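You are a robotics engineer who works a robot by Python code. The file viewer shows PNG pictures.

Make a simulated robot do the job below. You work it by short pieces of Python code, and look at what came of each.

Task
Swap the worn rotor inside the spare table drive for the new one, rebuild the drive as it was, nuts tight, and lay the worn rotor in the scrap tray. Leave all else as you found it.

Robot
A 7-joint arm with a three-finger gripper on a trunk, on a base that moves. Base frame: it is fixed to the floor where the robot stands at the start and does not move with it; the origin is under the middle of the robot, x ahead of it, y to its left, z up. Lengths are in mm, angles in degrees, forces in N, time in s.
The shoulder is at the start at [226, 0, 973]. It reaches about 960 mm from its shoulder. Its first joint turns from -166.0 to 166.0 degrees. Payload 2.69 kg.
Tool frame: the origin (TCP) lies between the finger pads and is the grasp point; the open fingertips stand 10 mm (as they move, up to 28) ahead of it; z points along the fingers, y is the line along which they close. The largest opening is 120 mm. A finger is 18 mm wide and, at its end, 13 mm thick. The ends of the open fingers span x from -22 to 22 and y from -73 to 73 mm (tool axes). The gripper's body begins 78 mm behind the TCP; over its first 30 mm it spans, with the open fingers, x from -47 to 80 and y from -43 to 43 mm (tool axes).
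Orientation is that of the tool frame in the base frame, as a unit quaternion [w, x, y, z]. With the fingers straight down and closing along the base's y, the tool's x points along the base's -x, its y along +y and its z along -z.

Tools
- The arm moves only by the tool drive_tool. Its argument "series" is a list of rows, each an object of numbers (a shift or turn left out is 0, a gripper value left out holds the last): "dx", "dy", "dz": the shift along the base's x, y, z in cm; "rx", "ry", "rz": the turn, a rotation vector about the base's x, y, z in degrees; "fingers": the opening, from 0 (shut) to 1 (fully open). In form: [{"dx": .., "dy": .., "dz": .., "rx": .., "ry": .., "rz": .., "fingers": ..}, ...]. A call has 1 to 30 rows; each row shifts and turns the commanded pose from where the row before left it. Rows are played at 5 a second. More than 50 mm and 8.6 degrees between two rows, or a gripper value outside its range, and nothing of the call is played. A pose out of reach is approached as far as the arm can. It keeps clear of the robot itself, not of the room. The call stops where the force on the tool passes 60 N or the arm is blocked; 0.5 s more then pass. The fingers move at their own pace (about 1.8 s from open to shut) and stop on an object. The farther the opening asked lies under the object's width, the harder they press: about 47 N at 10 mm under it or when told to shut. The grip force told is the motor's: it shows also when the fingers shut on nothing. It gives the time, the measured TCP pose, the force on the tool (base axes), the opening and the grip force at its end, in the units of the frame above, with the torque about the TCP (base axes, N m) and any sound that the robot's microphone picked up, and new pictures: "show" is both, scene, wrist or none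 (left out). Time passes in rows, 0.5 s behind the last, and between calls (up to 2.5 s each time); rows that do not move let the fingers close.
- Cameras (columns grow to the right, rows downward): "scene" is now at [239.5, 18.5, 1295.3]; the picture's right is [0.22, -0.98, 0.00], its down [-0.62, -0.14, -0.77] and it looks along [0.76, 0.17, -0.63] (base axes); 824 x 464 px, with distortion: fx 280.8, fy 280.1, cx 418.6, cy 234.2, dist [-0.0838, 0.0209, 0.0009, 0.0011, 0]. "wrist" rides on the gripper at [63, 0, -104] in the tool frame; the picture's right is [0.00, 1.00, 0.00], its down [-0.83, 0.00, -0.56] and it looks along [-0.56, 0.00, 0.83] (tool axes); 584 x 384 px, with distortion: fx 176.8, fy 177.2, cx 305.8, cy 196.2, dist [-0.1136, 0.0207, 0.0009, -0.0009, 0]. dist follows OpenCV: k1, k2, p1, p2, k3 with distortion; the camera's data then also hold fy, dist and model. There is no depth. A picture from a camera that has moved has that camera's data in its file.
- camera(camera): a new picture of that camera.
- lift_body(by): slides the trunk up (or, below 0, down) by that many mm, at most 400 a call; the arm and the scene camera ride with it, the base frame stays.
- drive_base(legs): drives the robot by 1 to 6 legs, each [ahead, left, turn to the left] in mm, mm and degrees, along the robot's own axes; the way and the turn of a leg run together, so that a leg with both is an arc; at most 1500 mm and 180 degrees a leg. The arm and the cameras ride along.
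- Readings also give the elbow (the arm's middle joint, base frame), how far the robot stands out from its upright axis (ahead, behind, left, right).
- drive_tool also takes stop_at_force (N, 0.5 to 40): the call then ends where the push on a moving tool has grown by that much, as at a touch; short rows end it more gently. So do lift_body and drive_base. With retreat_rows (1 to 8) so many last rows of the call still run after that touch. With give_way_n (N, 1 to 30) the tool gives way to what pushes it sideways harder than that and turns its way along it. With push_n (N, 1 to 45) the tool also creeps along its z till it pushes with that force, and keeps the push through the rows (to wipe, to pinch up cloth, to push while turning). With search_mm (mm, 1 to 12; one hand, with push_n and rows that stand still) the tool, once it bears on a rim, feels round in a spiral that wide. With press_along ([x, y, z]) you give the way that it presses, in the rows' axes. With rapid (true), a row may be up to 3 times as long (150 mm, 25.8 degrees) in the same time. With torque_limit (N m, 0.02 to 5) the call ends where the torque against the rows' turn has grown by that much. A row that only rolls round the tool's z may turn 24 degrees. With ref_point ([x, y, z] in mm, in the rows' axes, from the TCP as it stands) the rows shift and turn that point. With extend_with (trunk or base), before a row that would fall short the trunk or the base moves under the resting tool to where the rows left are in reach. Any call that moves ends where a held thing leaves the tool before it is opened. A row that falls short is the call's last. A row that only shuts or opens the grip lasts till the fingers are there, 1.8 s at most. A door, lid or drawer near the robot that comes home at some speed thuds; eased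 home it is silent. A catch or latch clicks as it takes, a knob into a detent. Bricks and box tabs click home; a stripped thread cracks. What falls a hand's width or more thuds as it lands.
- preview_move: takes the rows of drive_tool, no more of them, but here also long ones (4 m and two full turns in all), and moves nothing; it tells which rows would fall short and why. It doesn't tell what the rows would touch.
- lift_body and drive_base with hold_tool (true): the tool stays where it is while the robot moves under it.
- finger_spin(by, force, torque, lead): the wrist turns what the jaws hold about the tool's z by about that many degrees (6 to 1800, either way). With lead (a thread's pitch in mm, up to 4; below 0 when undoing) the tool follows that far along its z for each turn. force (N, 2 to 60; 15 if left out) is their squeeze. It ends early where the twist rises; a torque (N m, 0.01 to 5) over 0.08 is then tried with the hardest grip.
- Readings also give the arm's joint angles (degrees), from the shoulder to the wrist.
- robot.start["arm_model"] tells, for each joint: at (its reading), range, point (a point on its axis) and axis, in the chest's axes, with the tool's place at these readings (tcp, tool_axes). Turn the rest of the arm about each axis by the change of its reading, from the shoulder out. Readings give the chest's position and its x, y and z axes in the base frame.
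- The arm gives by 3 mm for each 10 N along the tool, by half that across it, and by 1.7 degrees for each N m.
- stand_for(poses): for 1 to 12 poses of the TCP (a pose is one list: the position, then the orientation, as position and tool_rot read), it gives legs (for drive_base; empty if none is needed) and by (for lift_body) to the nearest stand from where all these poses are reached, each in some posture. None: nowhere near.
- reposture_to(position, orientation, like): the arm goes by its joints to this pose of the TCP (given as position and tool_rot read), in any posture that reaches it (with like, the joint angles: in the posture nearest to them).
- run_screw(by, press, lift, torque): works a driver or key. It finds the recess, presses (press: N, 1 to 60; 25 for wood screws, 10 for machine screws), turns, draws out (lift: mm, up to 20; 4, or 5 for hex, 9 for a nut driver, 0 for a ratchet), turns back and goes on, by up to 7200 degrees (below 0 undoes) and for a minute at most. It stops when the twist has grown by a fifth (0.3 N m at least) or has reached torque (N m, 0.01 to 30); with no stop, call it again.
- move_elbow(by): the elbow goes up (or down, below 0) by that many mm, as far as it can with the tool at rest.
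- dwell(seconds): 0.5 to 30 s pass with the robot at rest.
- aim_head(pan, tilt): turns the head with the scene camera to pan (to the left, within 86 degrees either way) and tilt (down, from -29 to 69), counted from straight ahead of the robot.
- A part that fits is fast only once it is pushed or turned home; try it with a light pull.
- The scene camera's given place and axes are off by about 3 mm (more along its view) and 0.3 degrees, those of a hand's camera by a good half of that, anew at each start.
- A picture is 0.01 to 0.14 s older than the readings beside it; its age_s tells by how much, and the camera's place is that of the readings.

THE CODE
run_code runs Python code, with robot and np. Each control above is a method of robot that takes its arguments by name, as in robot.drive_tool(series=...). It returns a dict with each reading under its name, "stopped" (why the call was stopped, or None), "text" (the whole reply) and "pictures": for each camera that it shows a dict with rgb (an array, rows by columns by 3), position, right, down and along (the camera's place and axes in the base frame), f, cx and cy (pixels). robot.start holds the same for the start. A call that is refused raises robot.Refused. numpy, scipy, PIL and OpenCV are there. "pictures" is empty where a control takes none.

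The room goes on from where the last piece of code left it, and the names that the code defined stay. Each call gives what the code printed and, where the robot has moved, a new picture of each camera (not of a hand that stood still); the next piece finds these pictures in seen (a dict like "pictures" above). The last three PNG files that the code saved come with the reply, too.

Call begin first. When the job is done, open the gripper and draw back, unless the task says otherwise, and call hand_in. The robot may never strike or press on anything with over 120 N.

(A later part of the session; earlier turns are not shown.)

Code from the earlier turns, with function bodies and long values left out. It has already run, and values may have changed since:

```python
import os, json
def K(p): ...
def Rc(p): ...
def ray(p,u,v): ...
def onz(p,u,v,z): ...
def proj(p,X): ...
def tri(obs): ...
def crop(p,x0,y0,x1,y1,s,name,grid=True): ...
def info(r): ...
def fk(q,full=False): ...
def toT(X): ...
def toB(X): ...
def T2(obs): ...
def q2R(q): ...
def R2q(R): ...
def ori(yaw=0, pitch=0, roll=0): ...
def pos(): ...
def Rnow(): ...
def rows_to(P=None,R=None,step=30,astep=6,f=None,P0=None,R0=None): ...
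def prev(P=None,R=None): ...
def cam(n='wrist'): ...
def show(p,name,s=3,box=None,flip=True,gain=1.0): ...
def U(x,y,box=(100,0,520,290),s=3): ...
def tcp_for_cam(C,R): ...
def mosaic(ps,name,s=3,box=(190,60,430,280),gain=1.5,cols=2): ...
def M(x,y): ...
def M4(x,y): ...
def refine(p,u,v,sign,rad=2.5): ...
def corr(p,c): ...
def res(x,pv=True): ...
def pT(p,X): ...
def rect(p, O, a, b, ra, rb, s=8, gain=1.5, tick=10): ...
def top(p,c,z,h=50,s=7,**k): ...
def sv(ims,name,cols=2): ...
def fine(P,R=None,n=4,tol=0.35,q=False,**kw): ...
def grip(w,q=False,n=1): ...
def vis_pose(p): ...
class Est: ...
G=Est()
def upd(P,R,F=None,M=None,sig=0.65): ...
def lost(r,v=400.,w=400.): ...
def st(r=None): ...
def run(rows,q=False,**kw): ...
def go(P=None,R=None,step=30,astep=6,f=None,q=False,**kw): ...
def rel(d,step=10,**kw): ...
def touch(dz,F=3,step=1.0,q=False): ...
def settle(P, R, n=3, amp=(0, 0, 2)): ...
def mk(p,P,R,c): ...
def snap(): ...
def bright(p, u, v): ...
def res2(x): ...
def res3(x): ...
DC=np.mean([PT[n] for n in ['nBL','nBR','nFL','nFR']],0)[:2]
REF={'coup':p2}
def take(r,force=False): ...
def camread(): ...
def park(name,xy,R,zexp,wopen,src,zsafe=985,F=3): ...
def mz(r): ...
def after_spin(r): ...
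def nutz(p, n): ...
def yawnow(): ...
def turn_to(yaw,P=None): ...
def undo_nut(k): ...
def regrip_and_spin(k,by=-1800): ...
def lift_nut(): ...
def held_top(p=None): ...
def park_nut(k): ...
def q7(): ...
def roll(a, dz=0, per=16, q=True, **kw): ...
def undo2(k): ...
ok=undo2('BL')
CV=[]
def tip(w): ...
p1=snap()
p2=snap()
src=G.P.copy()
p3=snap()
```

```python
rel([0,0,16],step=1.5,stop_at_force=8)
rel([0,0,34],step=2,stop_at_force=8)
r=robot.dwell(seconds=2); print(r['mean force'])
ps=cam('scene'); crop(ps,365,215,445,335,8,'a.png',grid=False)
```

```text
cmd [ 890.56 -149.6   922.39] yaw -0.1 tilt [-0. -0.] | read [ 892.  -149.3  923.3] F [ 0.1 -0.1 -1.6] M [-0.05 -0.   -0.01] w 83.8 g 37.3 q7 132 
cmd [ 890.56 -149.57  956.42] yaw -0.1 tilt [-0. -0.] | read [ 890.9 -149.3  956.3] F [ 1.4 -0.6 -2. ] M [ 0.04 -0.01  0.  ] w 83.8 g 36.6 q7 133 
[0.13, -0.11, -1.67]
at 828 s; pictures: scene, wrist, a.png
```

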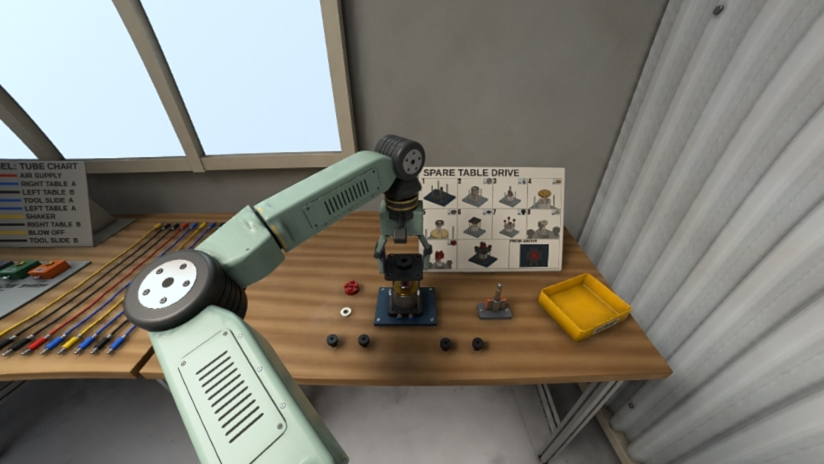

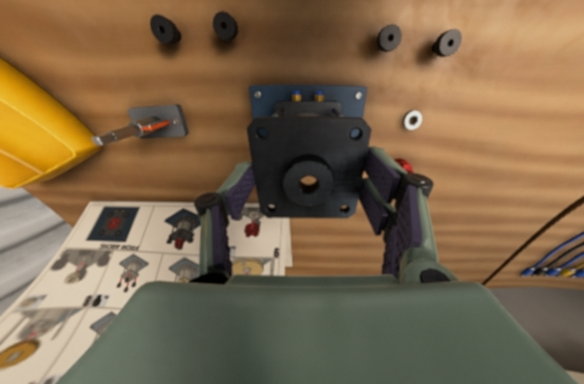

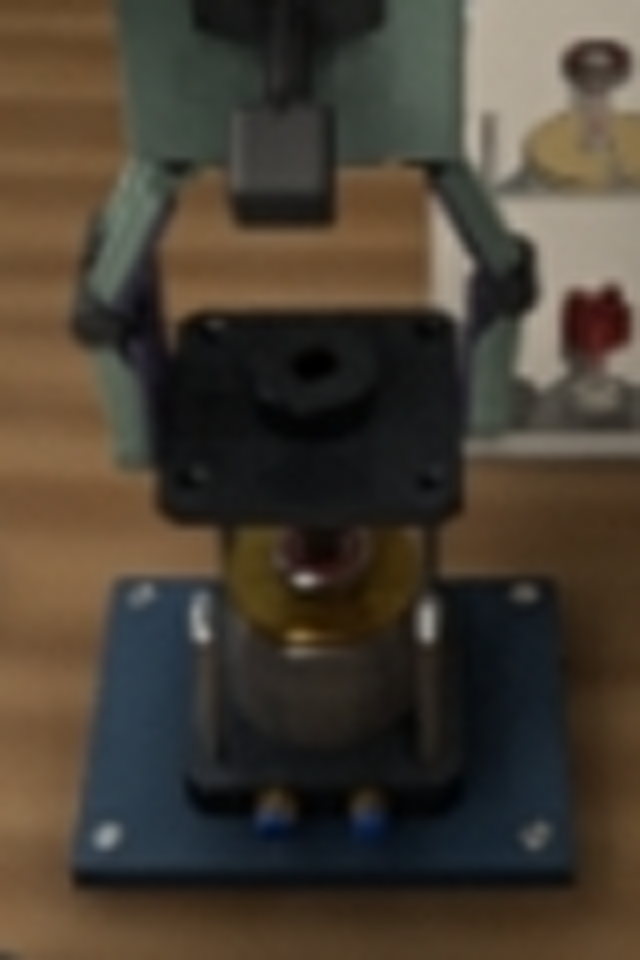

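```python
REF['cover_held']=snap()
park('cover',(900,130),ori(45),823.5,98,src,F=3.5)
```

```text
cmd [900.03 130.04 824.  ] yaw 45.0 tilt [ 0. -0.] | read [900.2 130.3 824. ] F [-0.3  0.9 -1.5] M [ 0.   -0.02  0.01] w 83.8 g 36.7 q7 126 STOP
   ! stopped in row 14: the force on the tool changed by as much as was asked
cmd [900.   130.17 823.82] yaw 45.0 tilt [ 0. -0.] | read [900.2 130.3 824. ] F [0.5 0.1 0.6] M [-0.02 -0.05  0.05] w 97.9 g 0.0 q7 126 
   ! mean force: [0.09, -0.04, -0.58]
at 841 s; pictures: scene, wrist, a.png
```

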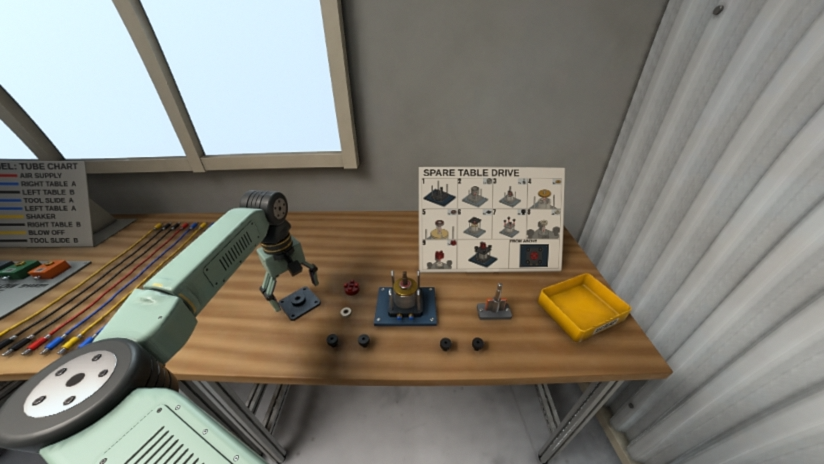

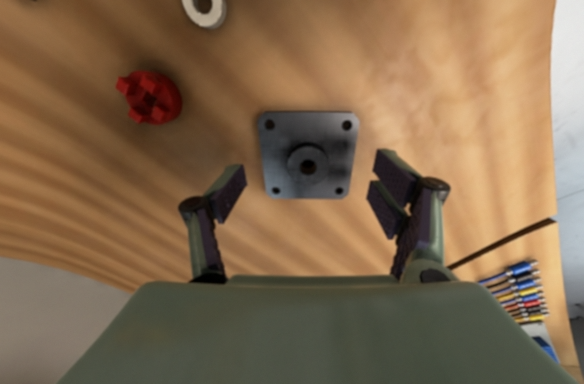

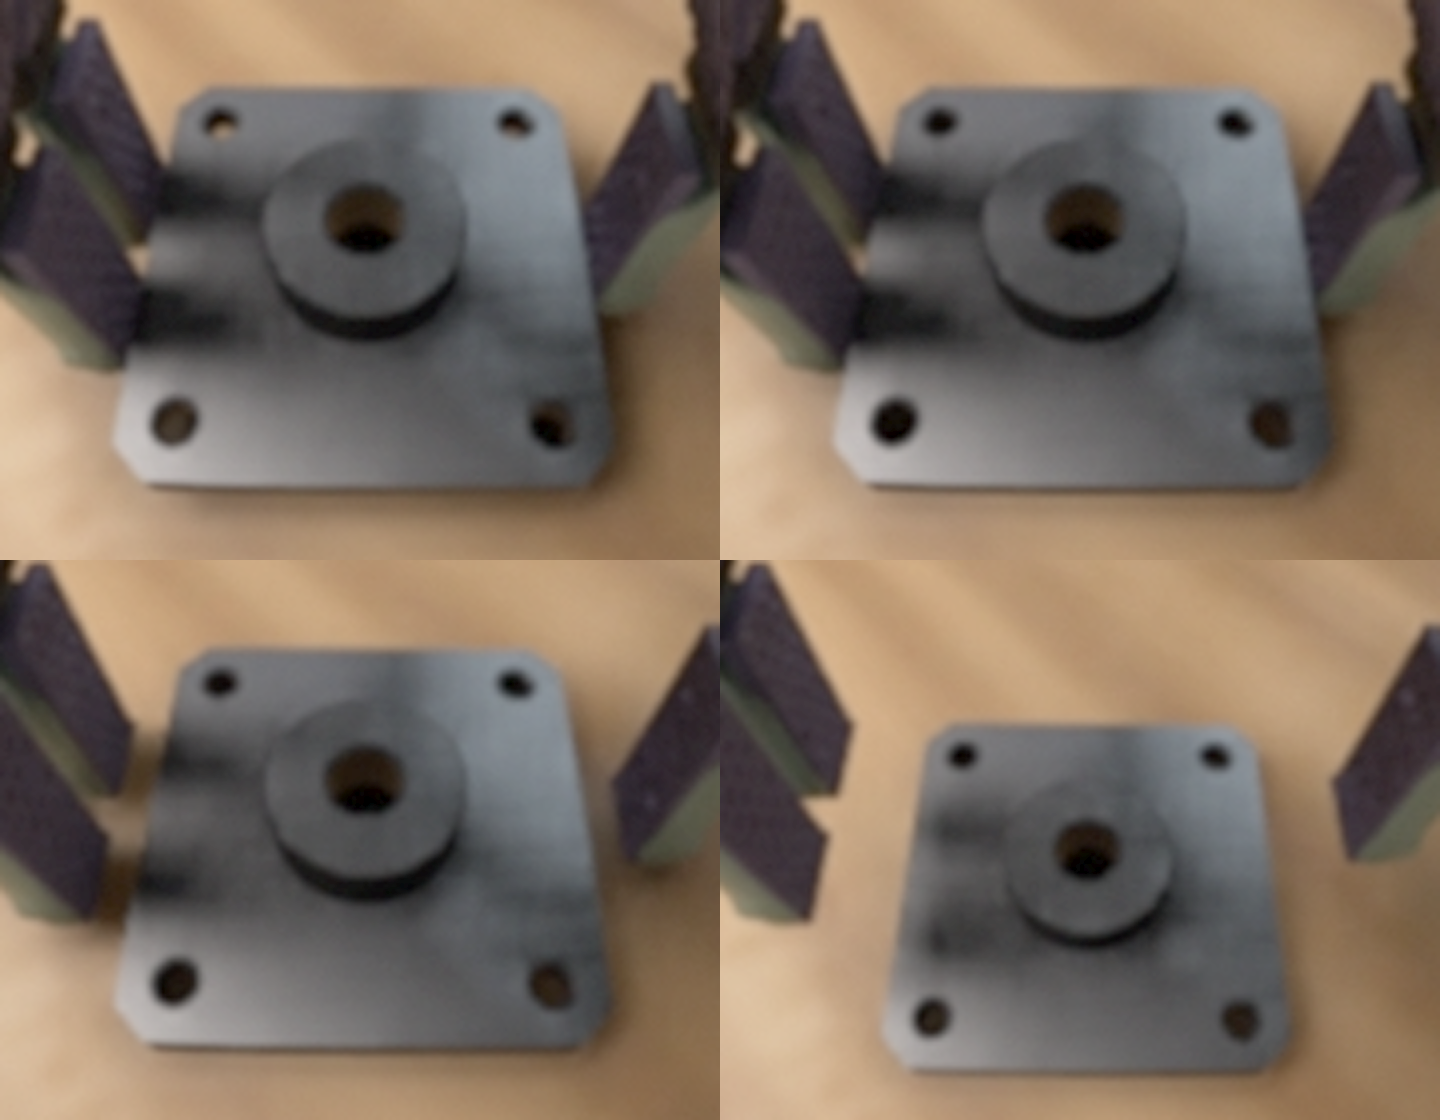

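```python
go([G.P[0],G.P[1],985],G.R,q=True)
go([DC[0],DC[1],975],ori(45),f=1,q=True)
BV=[]
for yaw in (0,90,180,270):
    turn_to(yaw,[DC[0],DC[1],945]); go([DC[0],DC[1],945],ori(yaw),q=True); BV.append(snap())
turn_to(0,[DC[0],DC[1],960])
go([DC[0]-55,DC[1],925],ori(0,30),step=15); BV.append(snap())
sv([top(p,DC,876.7,45,7.8,gain=1.5) for p in BV[:4]],'b.png')
sv([rect(BV[4],[DC[0]-d,DC[1],0],[0,-1,0],[0,0,1],(-40,40),(840,930),8.5,gain=1.5) for d in (14,30)],'c.png')
```

```text
cmd [ 835.2 -149.7  925. ] yaw 0.1 tilt [28.7 -0. ] | read [ 834.8 -150.   925. ] F [-0.7  0.3  0.2] M [-0.   -0.03  0.01] w 119.4 g 0.1 q7 116
at 867 s; pictures: scene, wrist, b.png, c.png
```

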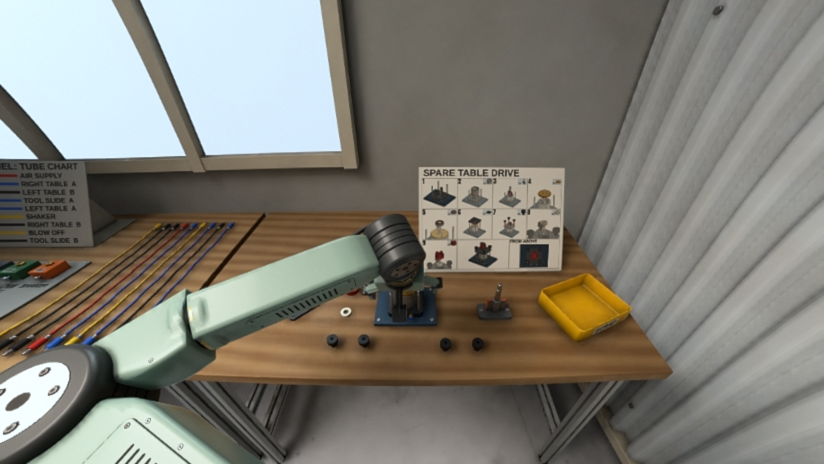

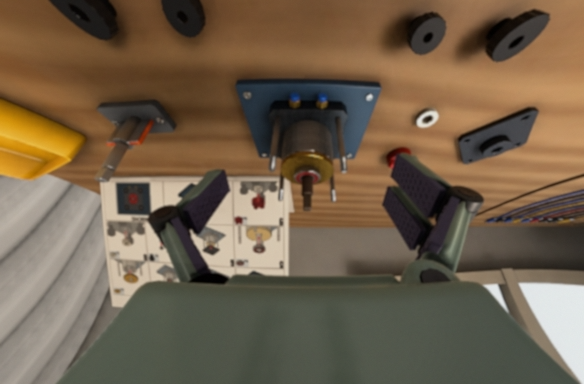

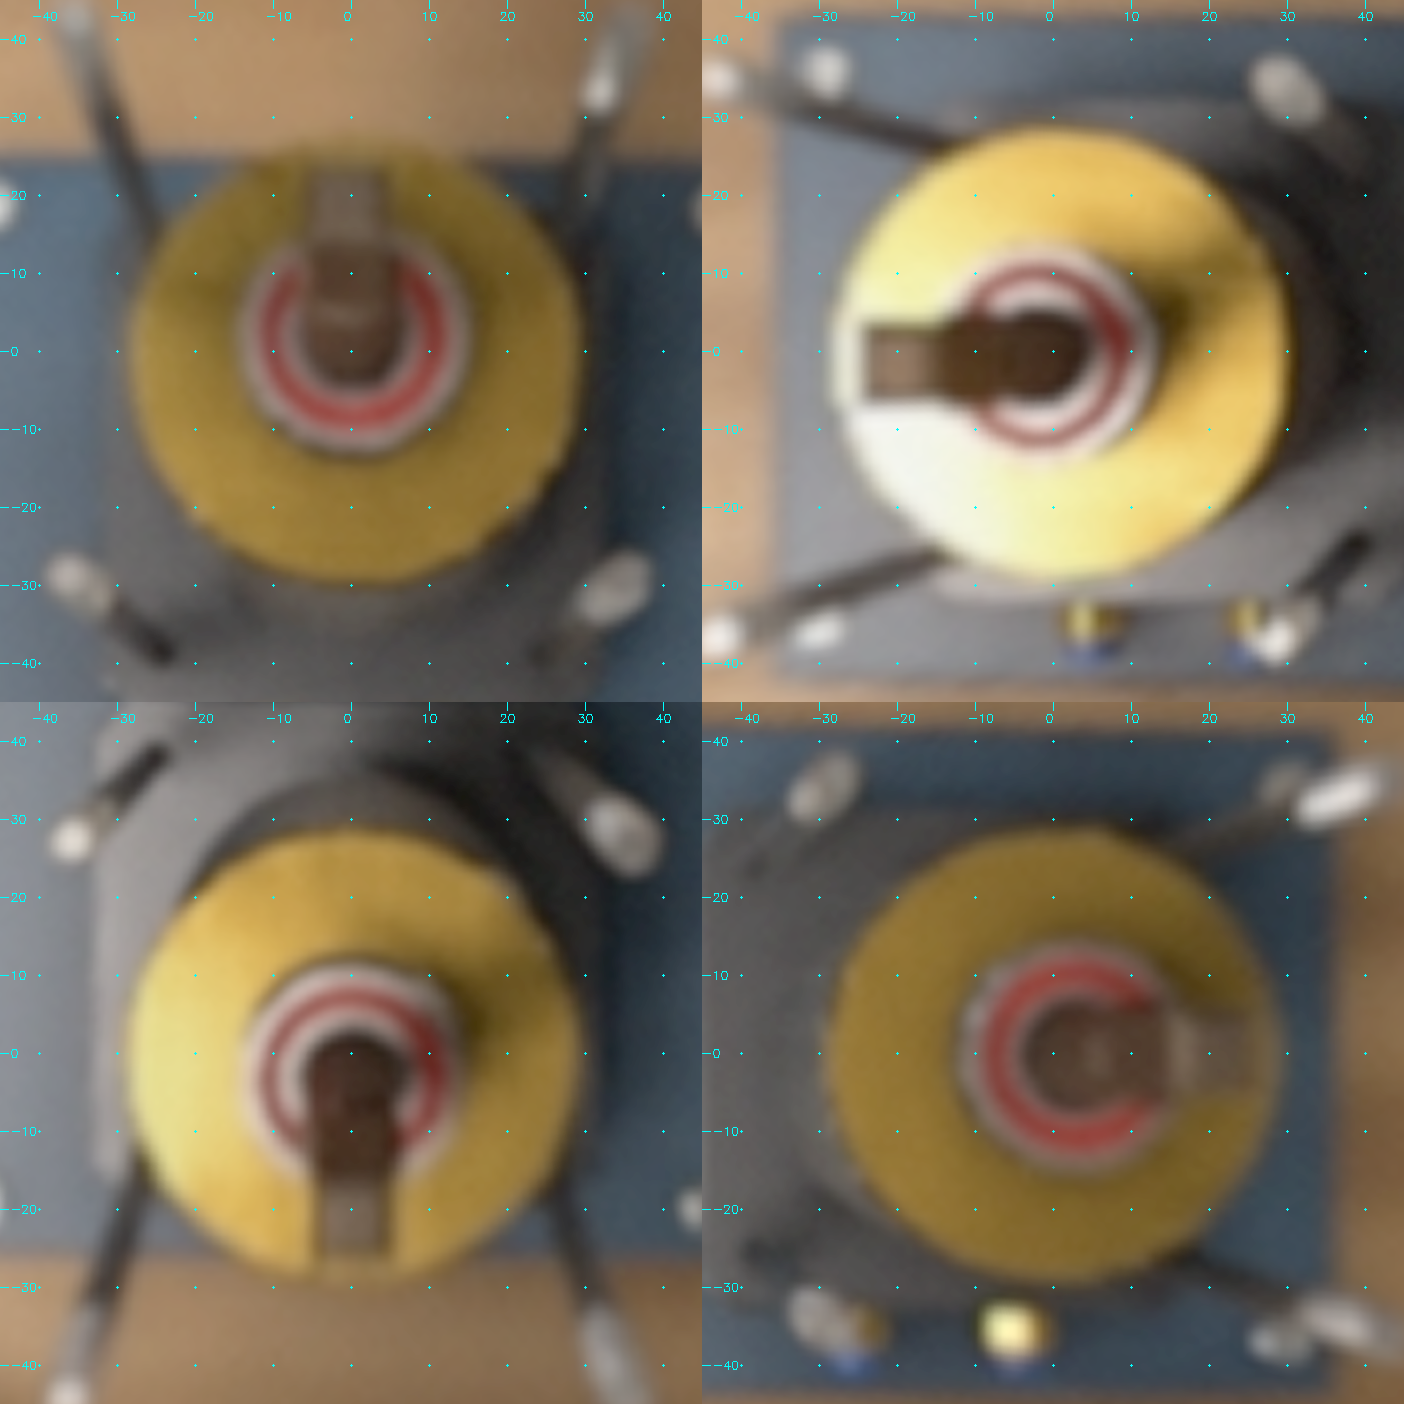

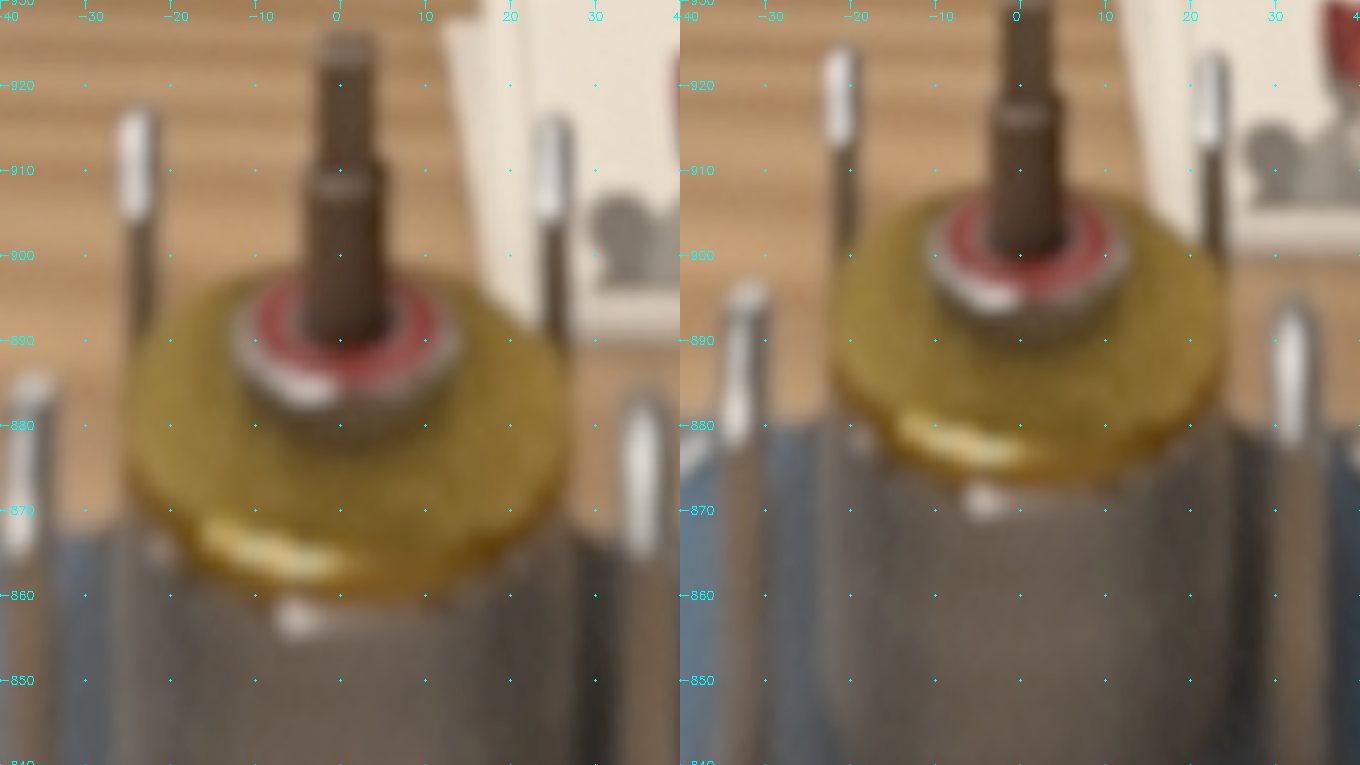

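```python
go([DC[0]-25,DC[1],955],ori(0,10),q=True)
go([DC[0],DC[1],955],ori(0),f=38/120,q=True)
settle([DC[0],DC[1],935],ori(0),3)
go([DC[0],DC[1],910],ori(0),step=2,stop_at_force=4)
z0=G.P[2]
for i in range(12):
    r=rel([0,0,-0.7],q=True); r=run([{},{},{}],q=True); f=toT(r['mean force'])[2]; print(round(G.P[2],1),round(f,1))
    if f>2.5: break
```

```text
cmd [ 890.34 -149.64  910.06] yaw 0.0 tilt [ 0. -0.] | read [ 890.8 -150.   910.8] F [-0.2 -0.6 -0.4] M [-0.   -0.01  0.  ] w 38.0 g 0.1 q7 132 
909.4 -0.1
908.6 -0.1
907.9 -0.2
907.2 -0.1
906.6 -0.1
905.9 -0.0
905.3 0.4
904.7 1.6
904.0 2.8
at 886 s; pictures: scene, wrist
```

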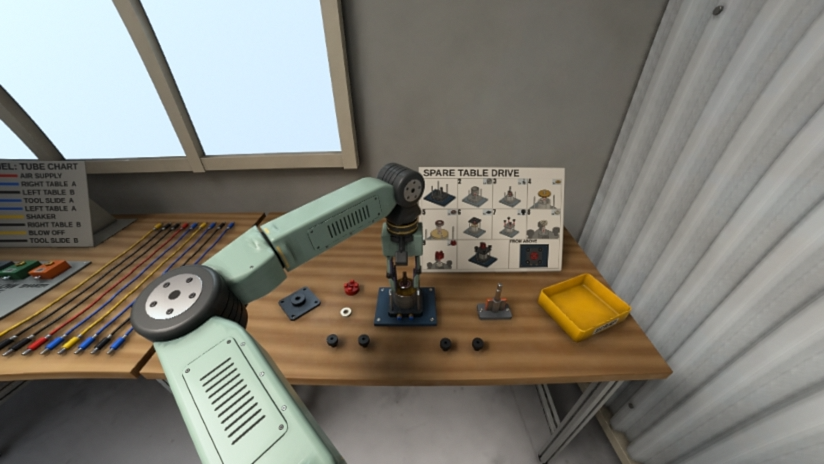

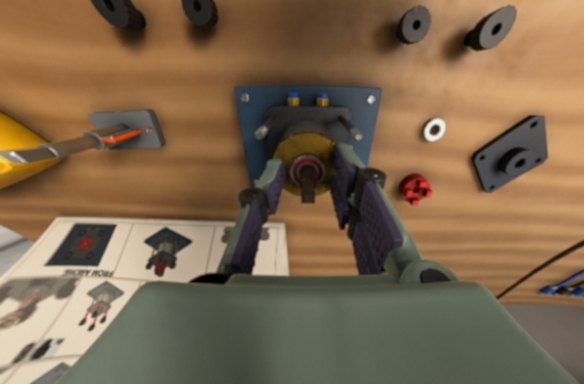

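```python
go([DC[0],DC[1],906.4],ori(0),step=1,q=True)
p1=snap()
grip(22,n=3); p2=snap(); REF['bear']=p2; src=G.P.copy()
rel([0,0,3],step=0.8,stop_at_force=6)
rel([0,0,20],step=1.5,stop_at_force=6)
p3=snap()
rel([0,0,27],step=2,stop_at_force=6)
p4=snap()
mosaic([p1,p2,p3,p4],'a.png',s=4,box=(220,100,400,240))
```

```text
cmd [ 890.37 -149.59  906.32] yaw 0.0 tilt [ 0. -0.] | read [ 890.9 -149.8  905.4] F [ 0.5 -0.4  0.2] M [ 0.   -0.02 -0.04] w 27.4 g 19.7 q7 132 
   ! mean force: [0.13, -0.28, 0.35]
cmd [ 890.43 -149.55  909.33] yaw -0.0 tilt [ 0. -0.] | read [ 891.3 -149.   909.5] F [-0.  -0.1  0.3] M [-0.    0.02  0.  ] w 27.4 g 19.6 q7 132 
cmd [ 890.43 -149.49  929.29] yaw -0.0 tilt [ 0. -0.] | read [ 890.4 -148.6  928.7] F [-0.7 -0.5  0. ] M [-0.02 -0.01 -0.03] w 27.4 g 19.9 q7 133 
cmd [ 890.38 -149.47  956.19] yaw -0.1 tilt [ 0. -0.] | read [ 889.6 -149.8  955.3] F [ 0.5  1.5 -0.9] M [ 0.   -0.02 -0.02] w 27.4 g 19.9 q7 133
at 895 s; pictures: scene, wrist, a.png
```

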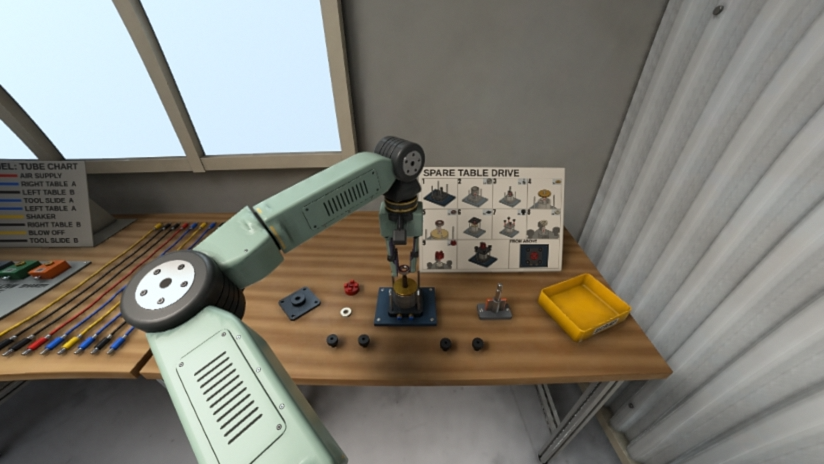

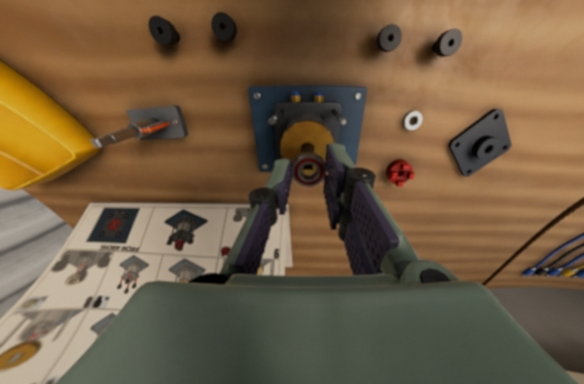

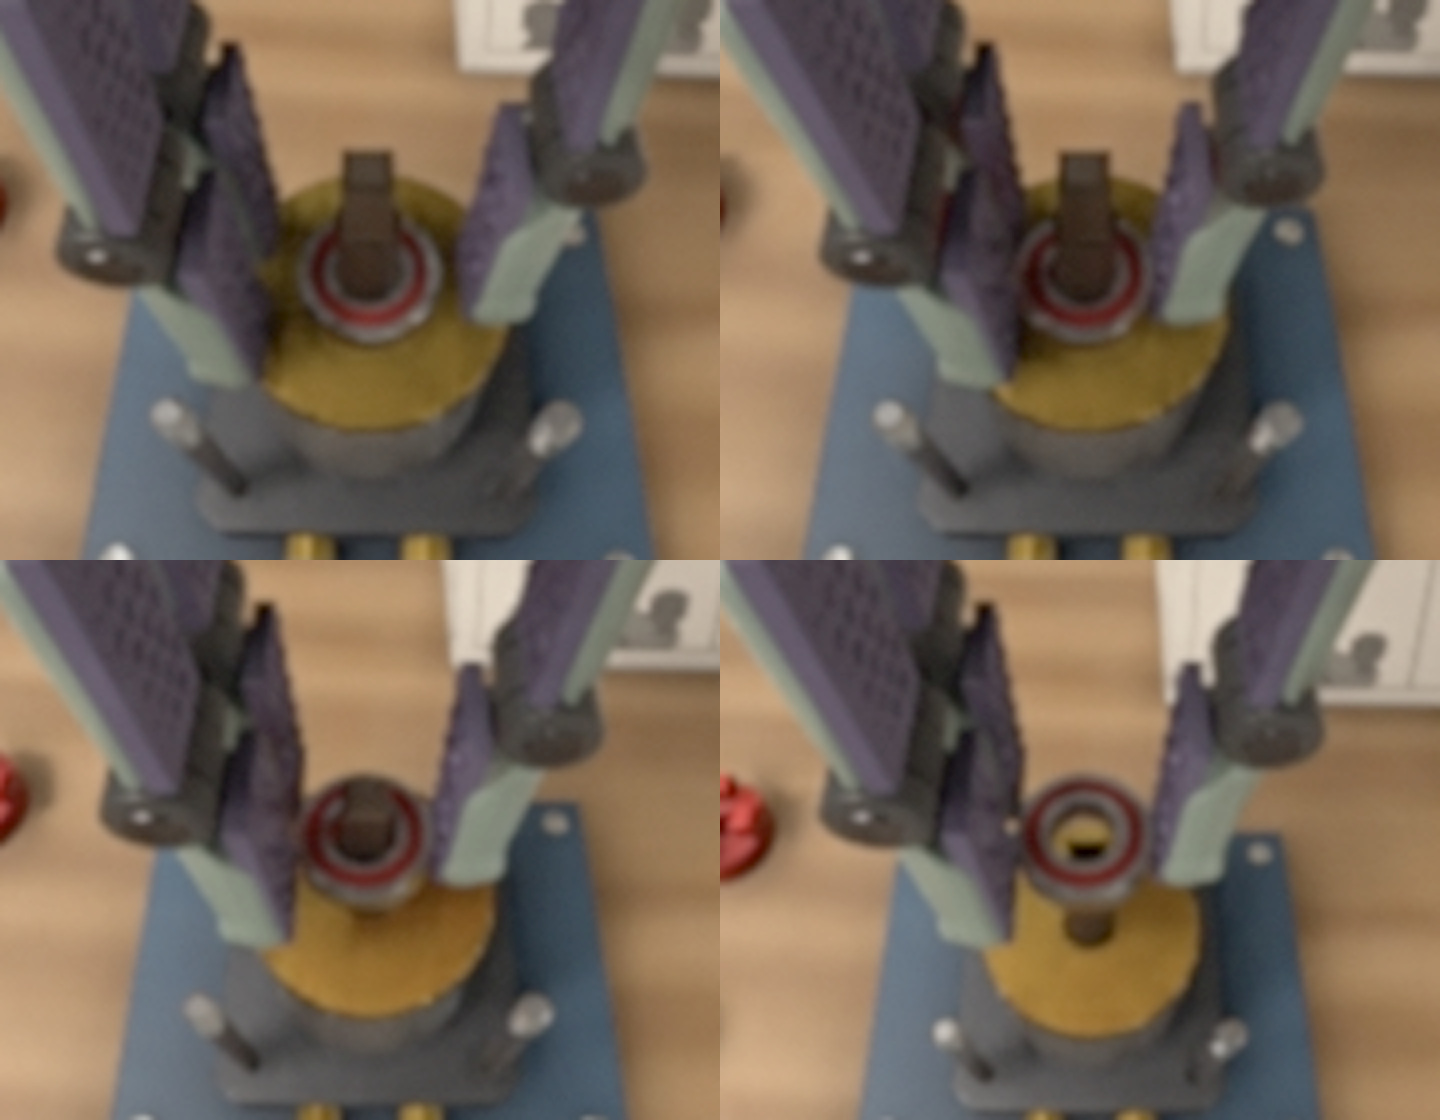

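```python
park('bear',(790,90),ori(45),829.5,40,src)
os.rename('a.png','b.png')
go([G.P[0],G.P[1],985],G.R,q=True)
go([DC[0],DC[1],975],ori(0),f=70/120,q=True)
settle([DC[0],DC[1],935],ori(0),3)
a1=snap()
go([DC[0]-40,DC[1],915],ori(0,35),step=10,f=1); a2=snap()
sv([rect(a2,[DC[0]-d,DC[1],0],[0,-1,0],[0,0,1],(-35,35),(855,905),10,gain=1.5,tick=5) for d in (29,0)],'c.png')
```

```text
cmd [789.99  89.82 829.9 ] yaw 45.0 tilt [ 0. -0.] | read [789.9  88.7 829.9] F [-0.4  0.1  0.4] M [-0.    0.02  0.01] w 27.4 g 20.4 q7 115 STOP
   ! stopped in row 13: the force on the tool changed by as much as was asked
cmd [790.08  89.81 830.45] yaw 45.0 tilt [ 0. -0.] | read [789.8  88.8 829.9] F [ 0.5  0.2 -1.1] M [-0.04 -0.02  0.  ] w 39.5 g 0.1 q7 115 
   ! mean force: [0.14, 0.04, 0.03]
cmd [ 850.2  -149.63  915.09] yaw 0.0 tilt [32.9  0. ] | read [ 849.3 -149.8  915.8] F [ 0.1 -0.6 -0.5] M [-0.01  0.01  0.  ] w 119.8 g 0.1 q7 113
at 918 s; pictures: scene, wrist, b.png, c.png
```

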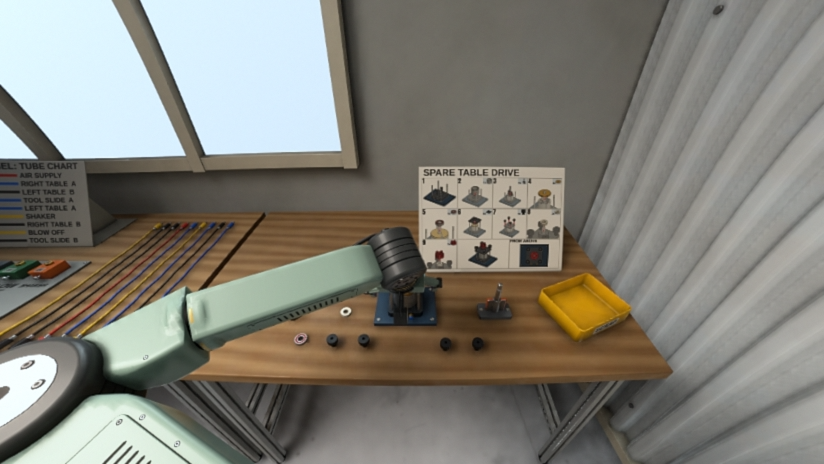

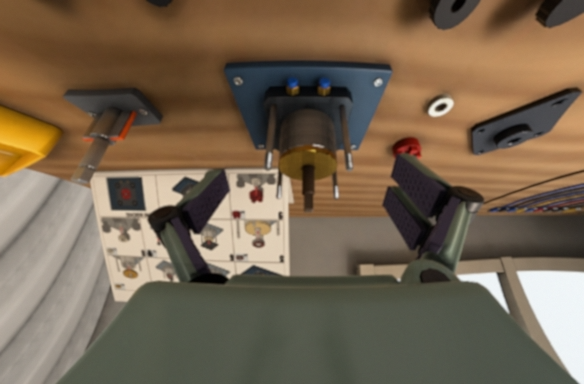

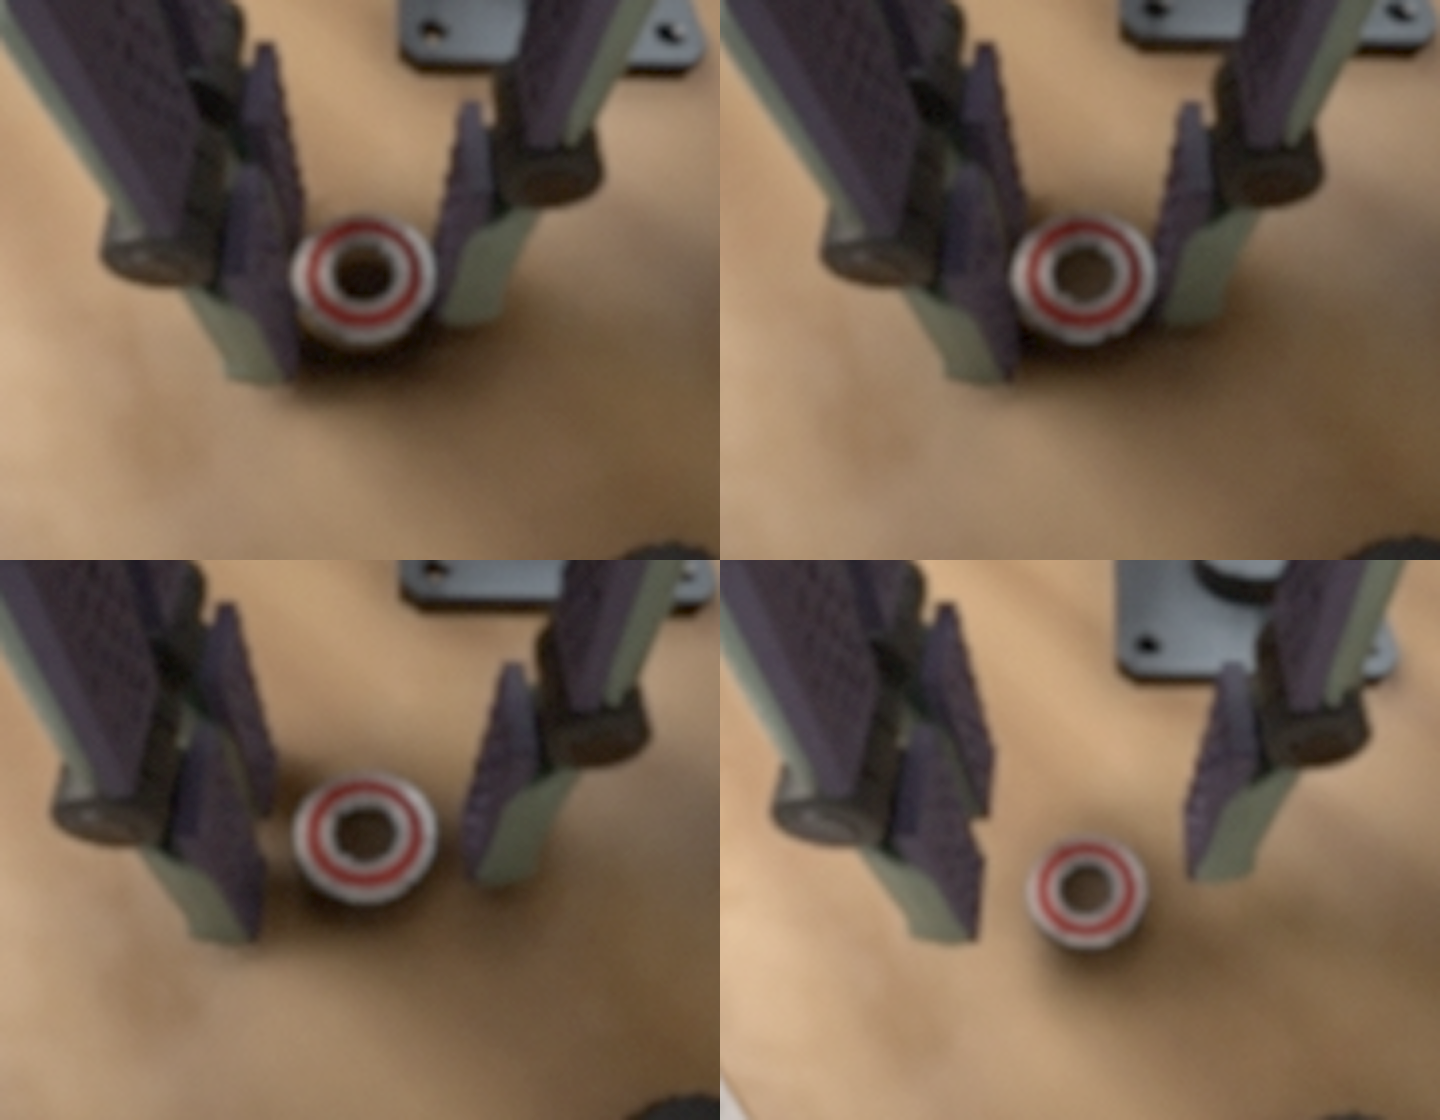

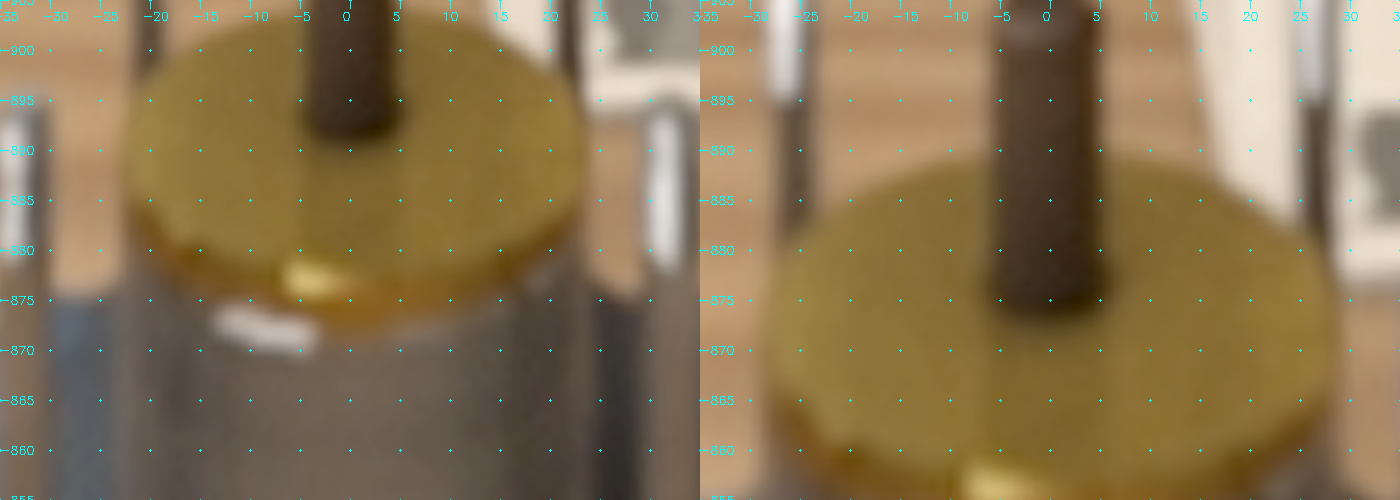

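```python
go([DC[0]-25,DC[1],950],ori(0,15),step=10,q=True)
go([DC[0],DC[1],950],ori(0),f=68/120,q=True)
settle([DC[0],DC[1],930],ori(0),4)
go([DC[0],DC[1],900.3],ori(0),step=2,stop_at_force=4)
p1=snap()
grip(51,n=3); p2=snap(); REF['disc']=p2; src=G.P.copy()
rel([0,0,2],step=0.5,stop_at_force=6)
rel([0,0,4],step=0.8,stop_at_force=6)
r=robot.dwell(seconds=2); print(r['mean force'])
p3=snap()
mosaic([p1,p2,p3],'a.png',s=4,box=(220,100,400,240))
ps=cam('scene'); crop(ps,365,235,445,335,8,'b.png',grid=False)
```

```text
cmd [ 890.25 -149.62  900.25] yaw -0.0 tilt [0. 0.] | read [ 889.3 -149.7  899.5] F [ 1.  -0.1 -0.2] M [-0.01  0.01  0.02] w 68.2 g 0.1 q7 133 
cmd [ 890.28 -149.61  900.22] yaw -0.0 tilt [0. 0.] | read [ 889.4 -149.8  899.6] F [0.1 0.2 1. ] M [-0.08 -0.    0.02] w 57.2 g 23.9 q7 132 
   ! mean force: [0.16, 0.0, 0.37]
cmd [ 890.28 -149.64  902.14] yaw 0.0 tilt [-0.  0.] | read [ 890.3 -150.2  900.8] F [-0.   0.4 -1.3] M [-0.01  0.    0.01] w 57.2 g 24.0 q7 132 
cmd [ 890.28 -149.68  906.14] yaw 0.0 tilt [-0.  0.] | read [ 890.2 -150.3  906.1] F [-0.4  0.6 -1.3] M [0.01 0.04 0.  ] w 57.2 g 24.0 q7 132 
[-0.21, -0.21, -1.36]
at 935 s; pictures: scene, wrist, a.png, b.png
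```

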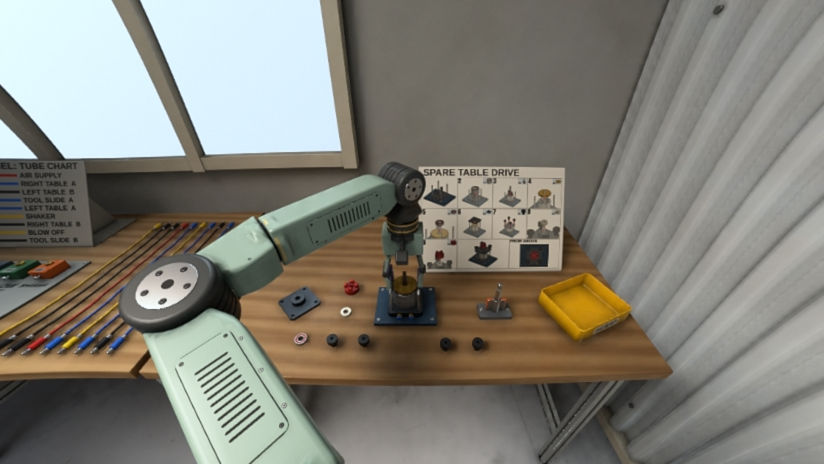

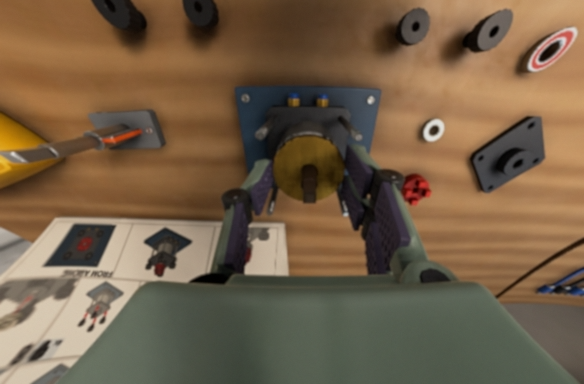

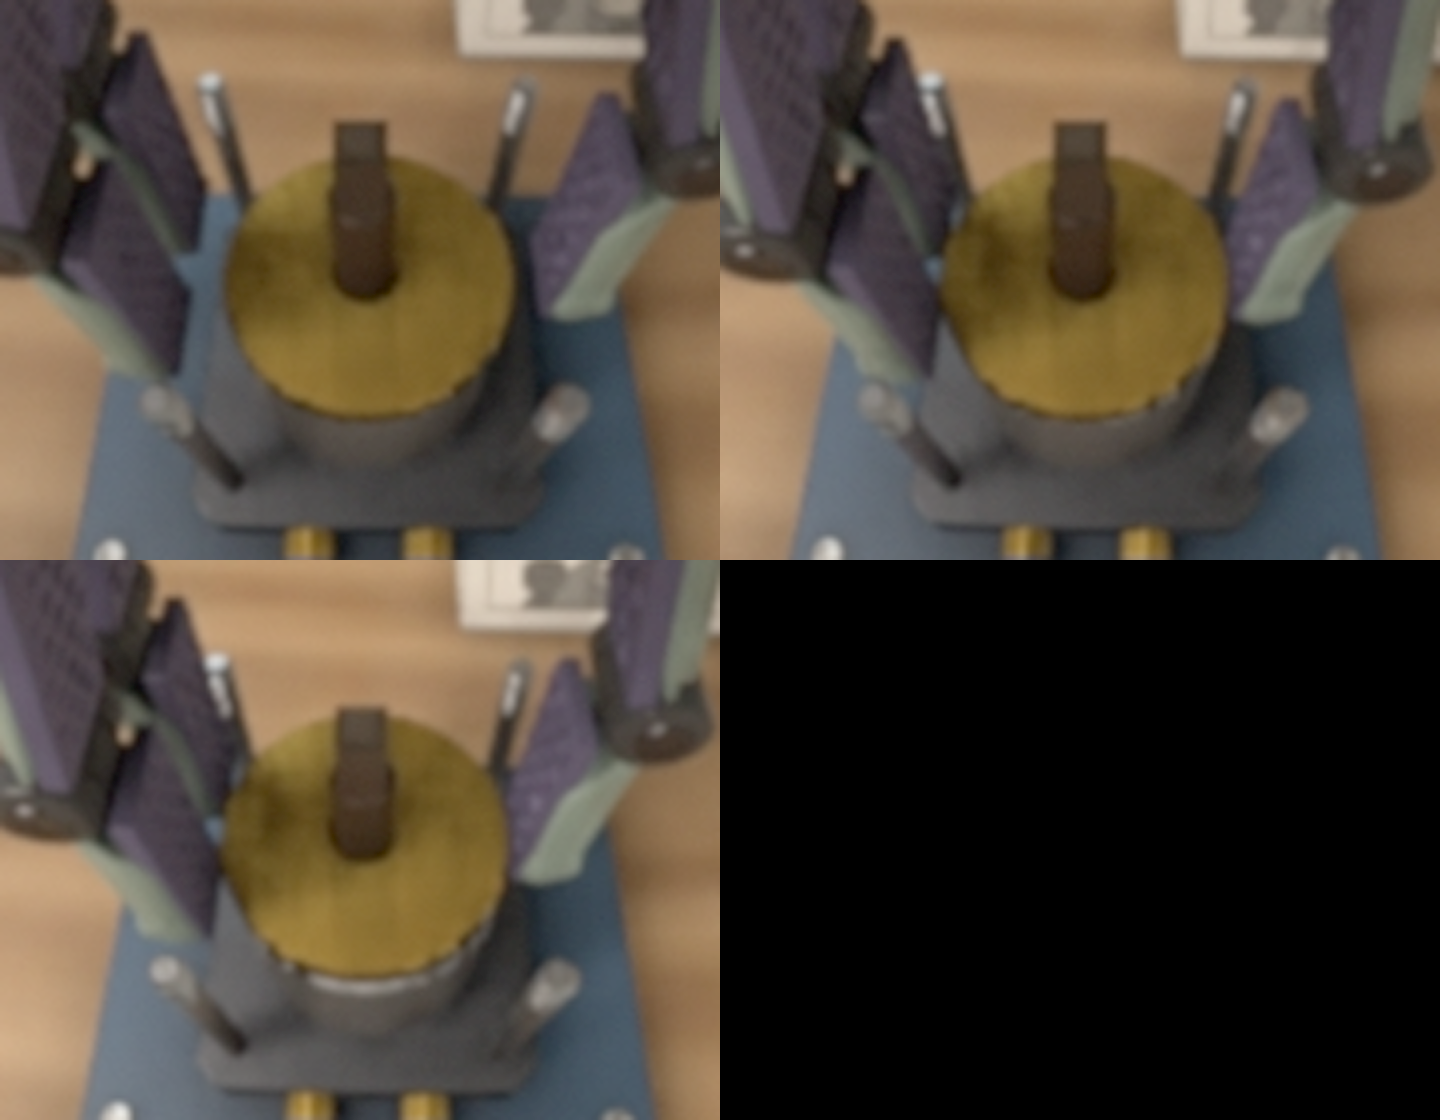

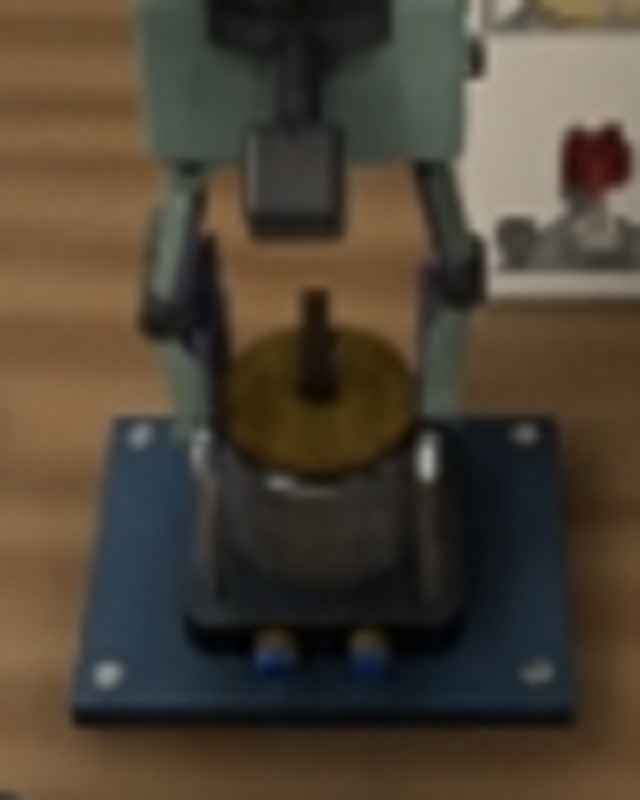

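```python
r=rel([0,0,25],step=1.5,stop_at_force=6)
if not r['stopped']: r=rel([0,0,32],step=2,stop_at_force=6)
REF['disc_held']=snap()
ps=cam('scene'); crop(ps,365,225,445,335,8,'b.png',grid=False)
if not r['stopped']: park('disc',(775,-150),ori(0),829.5,70,src,F=3.5)
```

```text
cmd [ 890.29 -149.69  931.16] yaw 0.1 tilt [-0.  0.] | read [ 890.4 -149.9  931.6] F [ 0.3 -0.  -1. ] M [-0.06 -0.03  0.02] w 57.2 g 24.6 q7 133 
cmd [ 890.34 -149.71  963.2 ] yaw 0.1 tilt [-0.   0.1] | read [ 891.1 -150.1  963.8] F [ 0.4 -0.5 -0.9] M [ 0.03 -0.04  0.02] w 57.2 g 24.3 q7 134 
cmd [ 775.14 -150.05  828.7 ] yaw 0.0 tilt [0. 0.] | read [ 776.1 -150.4  828.7] F [-0.4  0.6 -0.3] M [ 0.06 -0.   -0.03] w 57.2 g 23.7 q7 121 STOP
   ! stopped in row 14: the force on the tool changed by as much as was asked
cmd [ 775.22 -150.    828.96] yaw 0.0 tilt [0. 0.] | read [ 776.1 -150.4  828.7] F [ 0.2  1.2 -0.2] M [0.01 0.02 0.04] w 69.6 g 0.4 q7 121 
   ! mean force: [0.19, -0.18, -0.28]
at 955 s; pictures: scene, wrist, b.png, a.png
```

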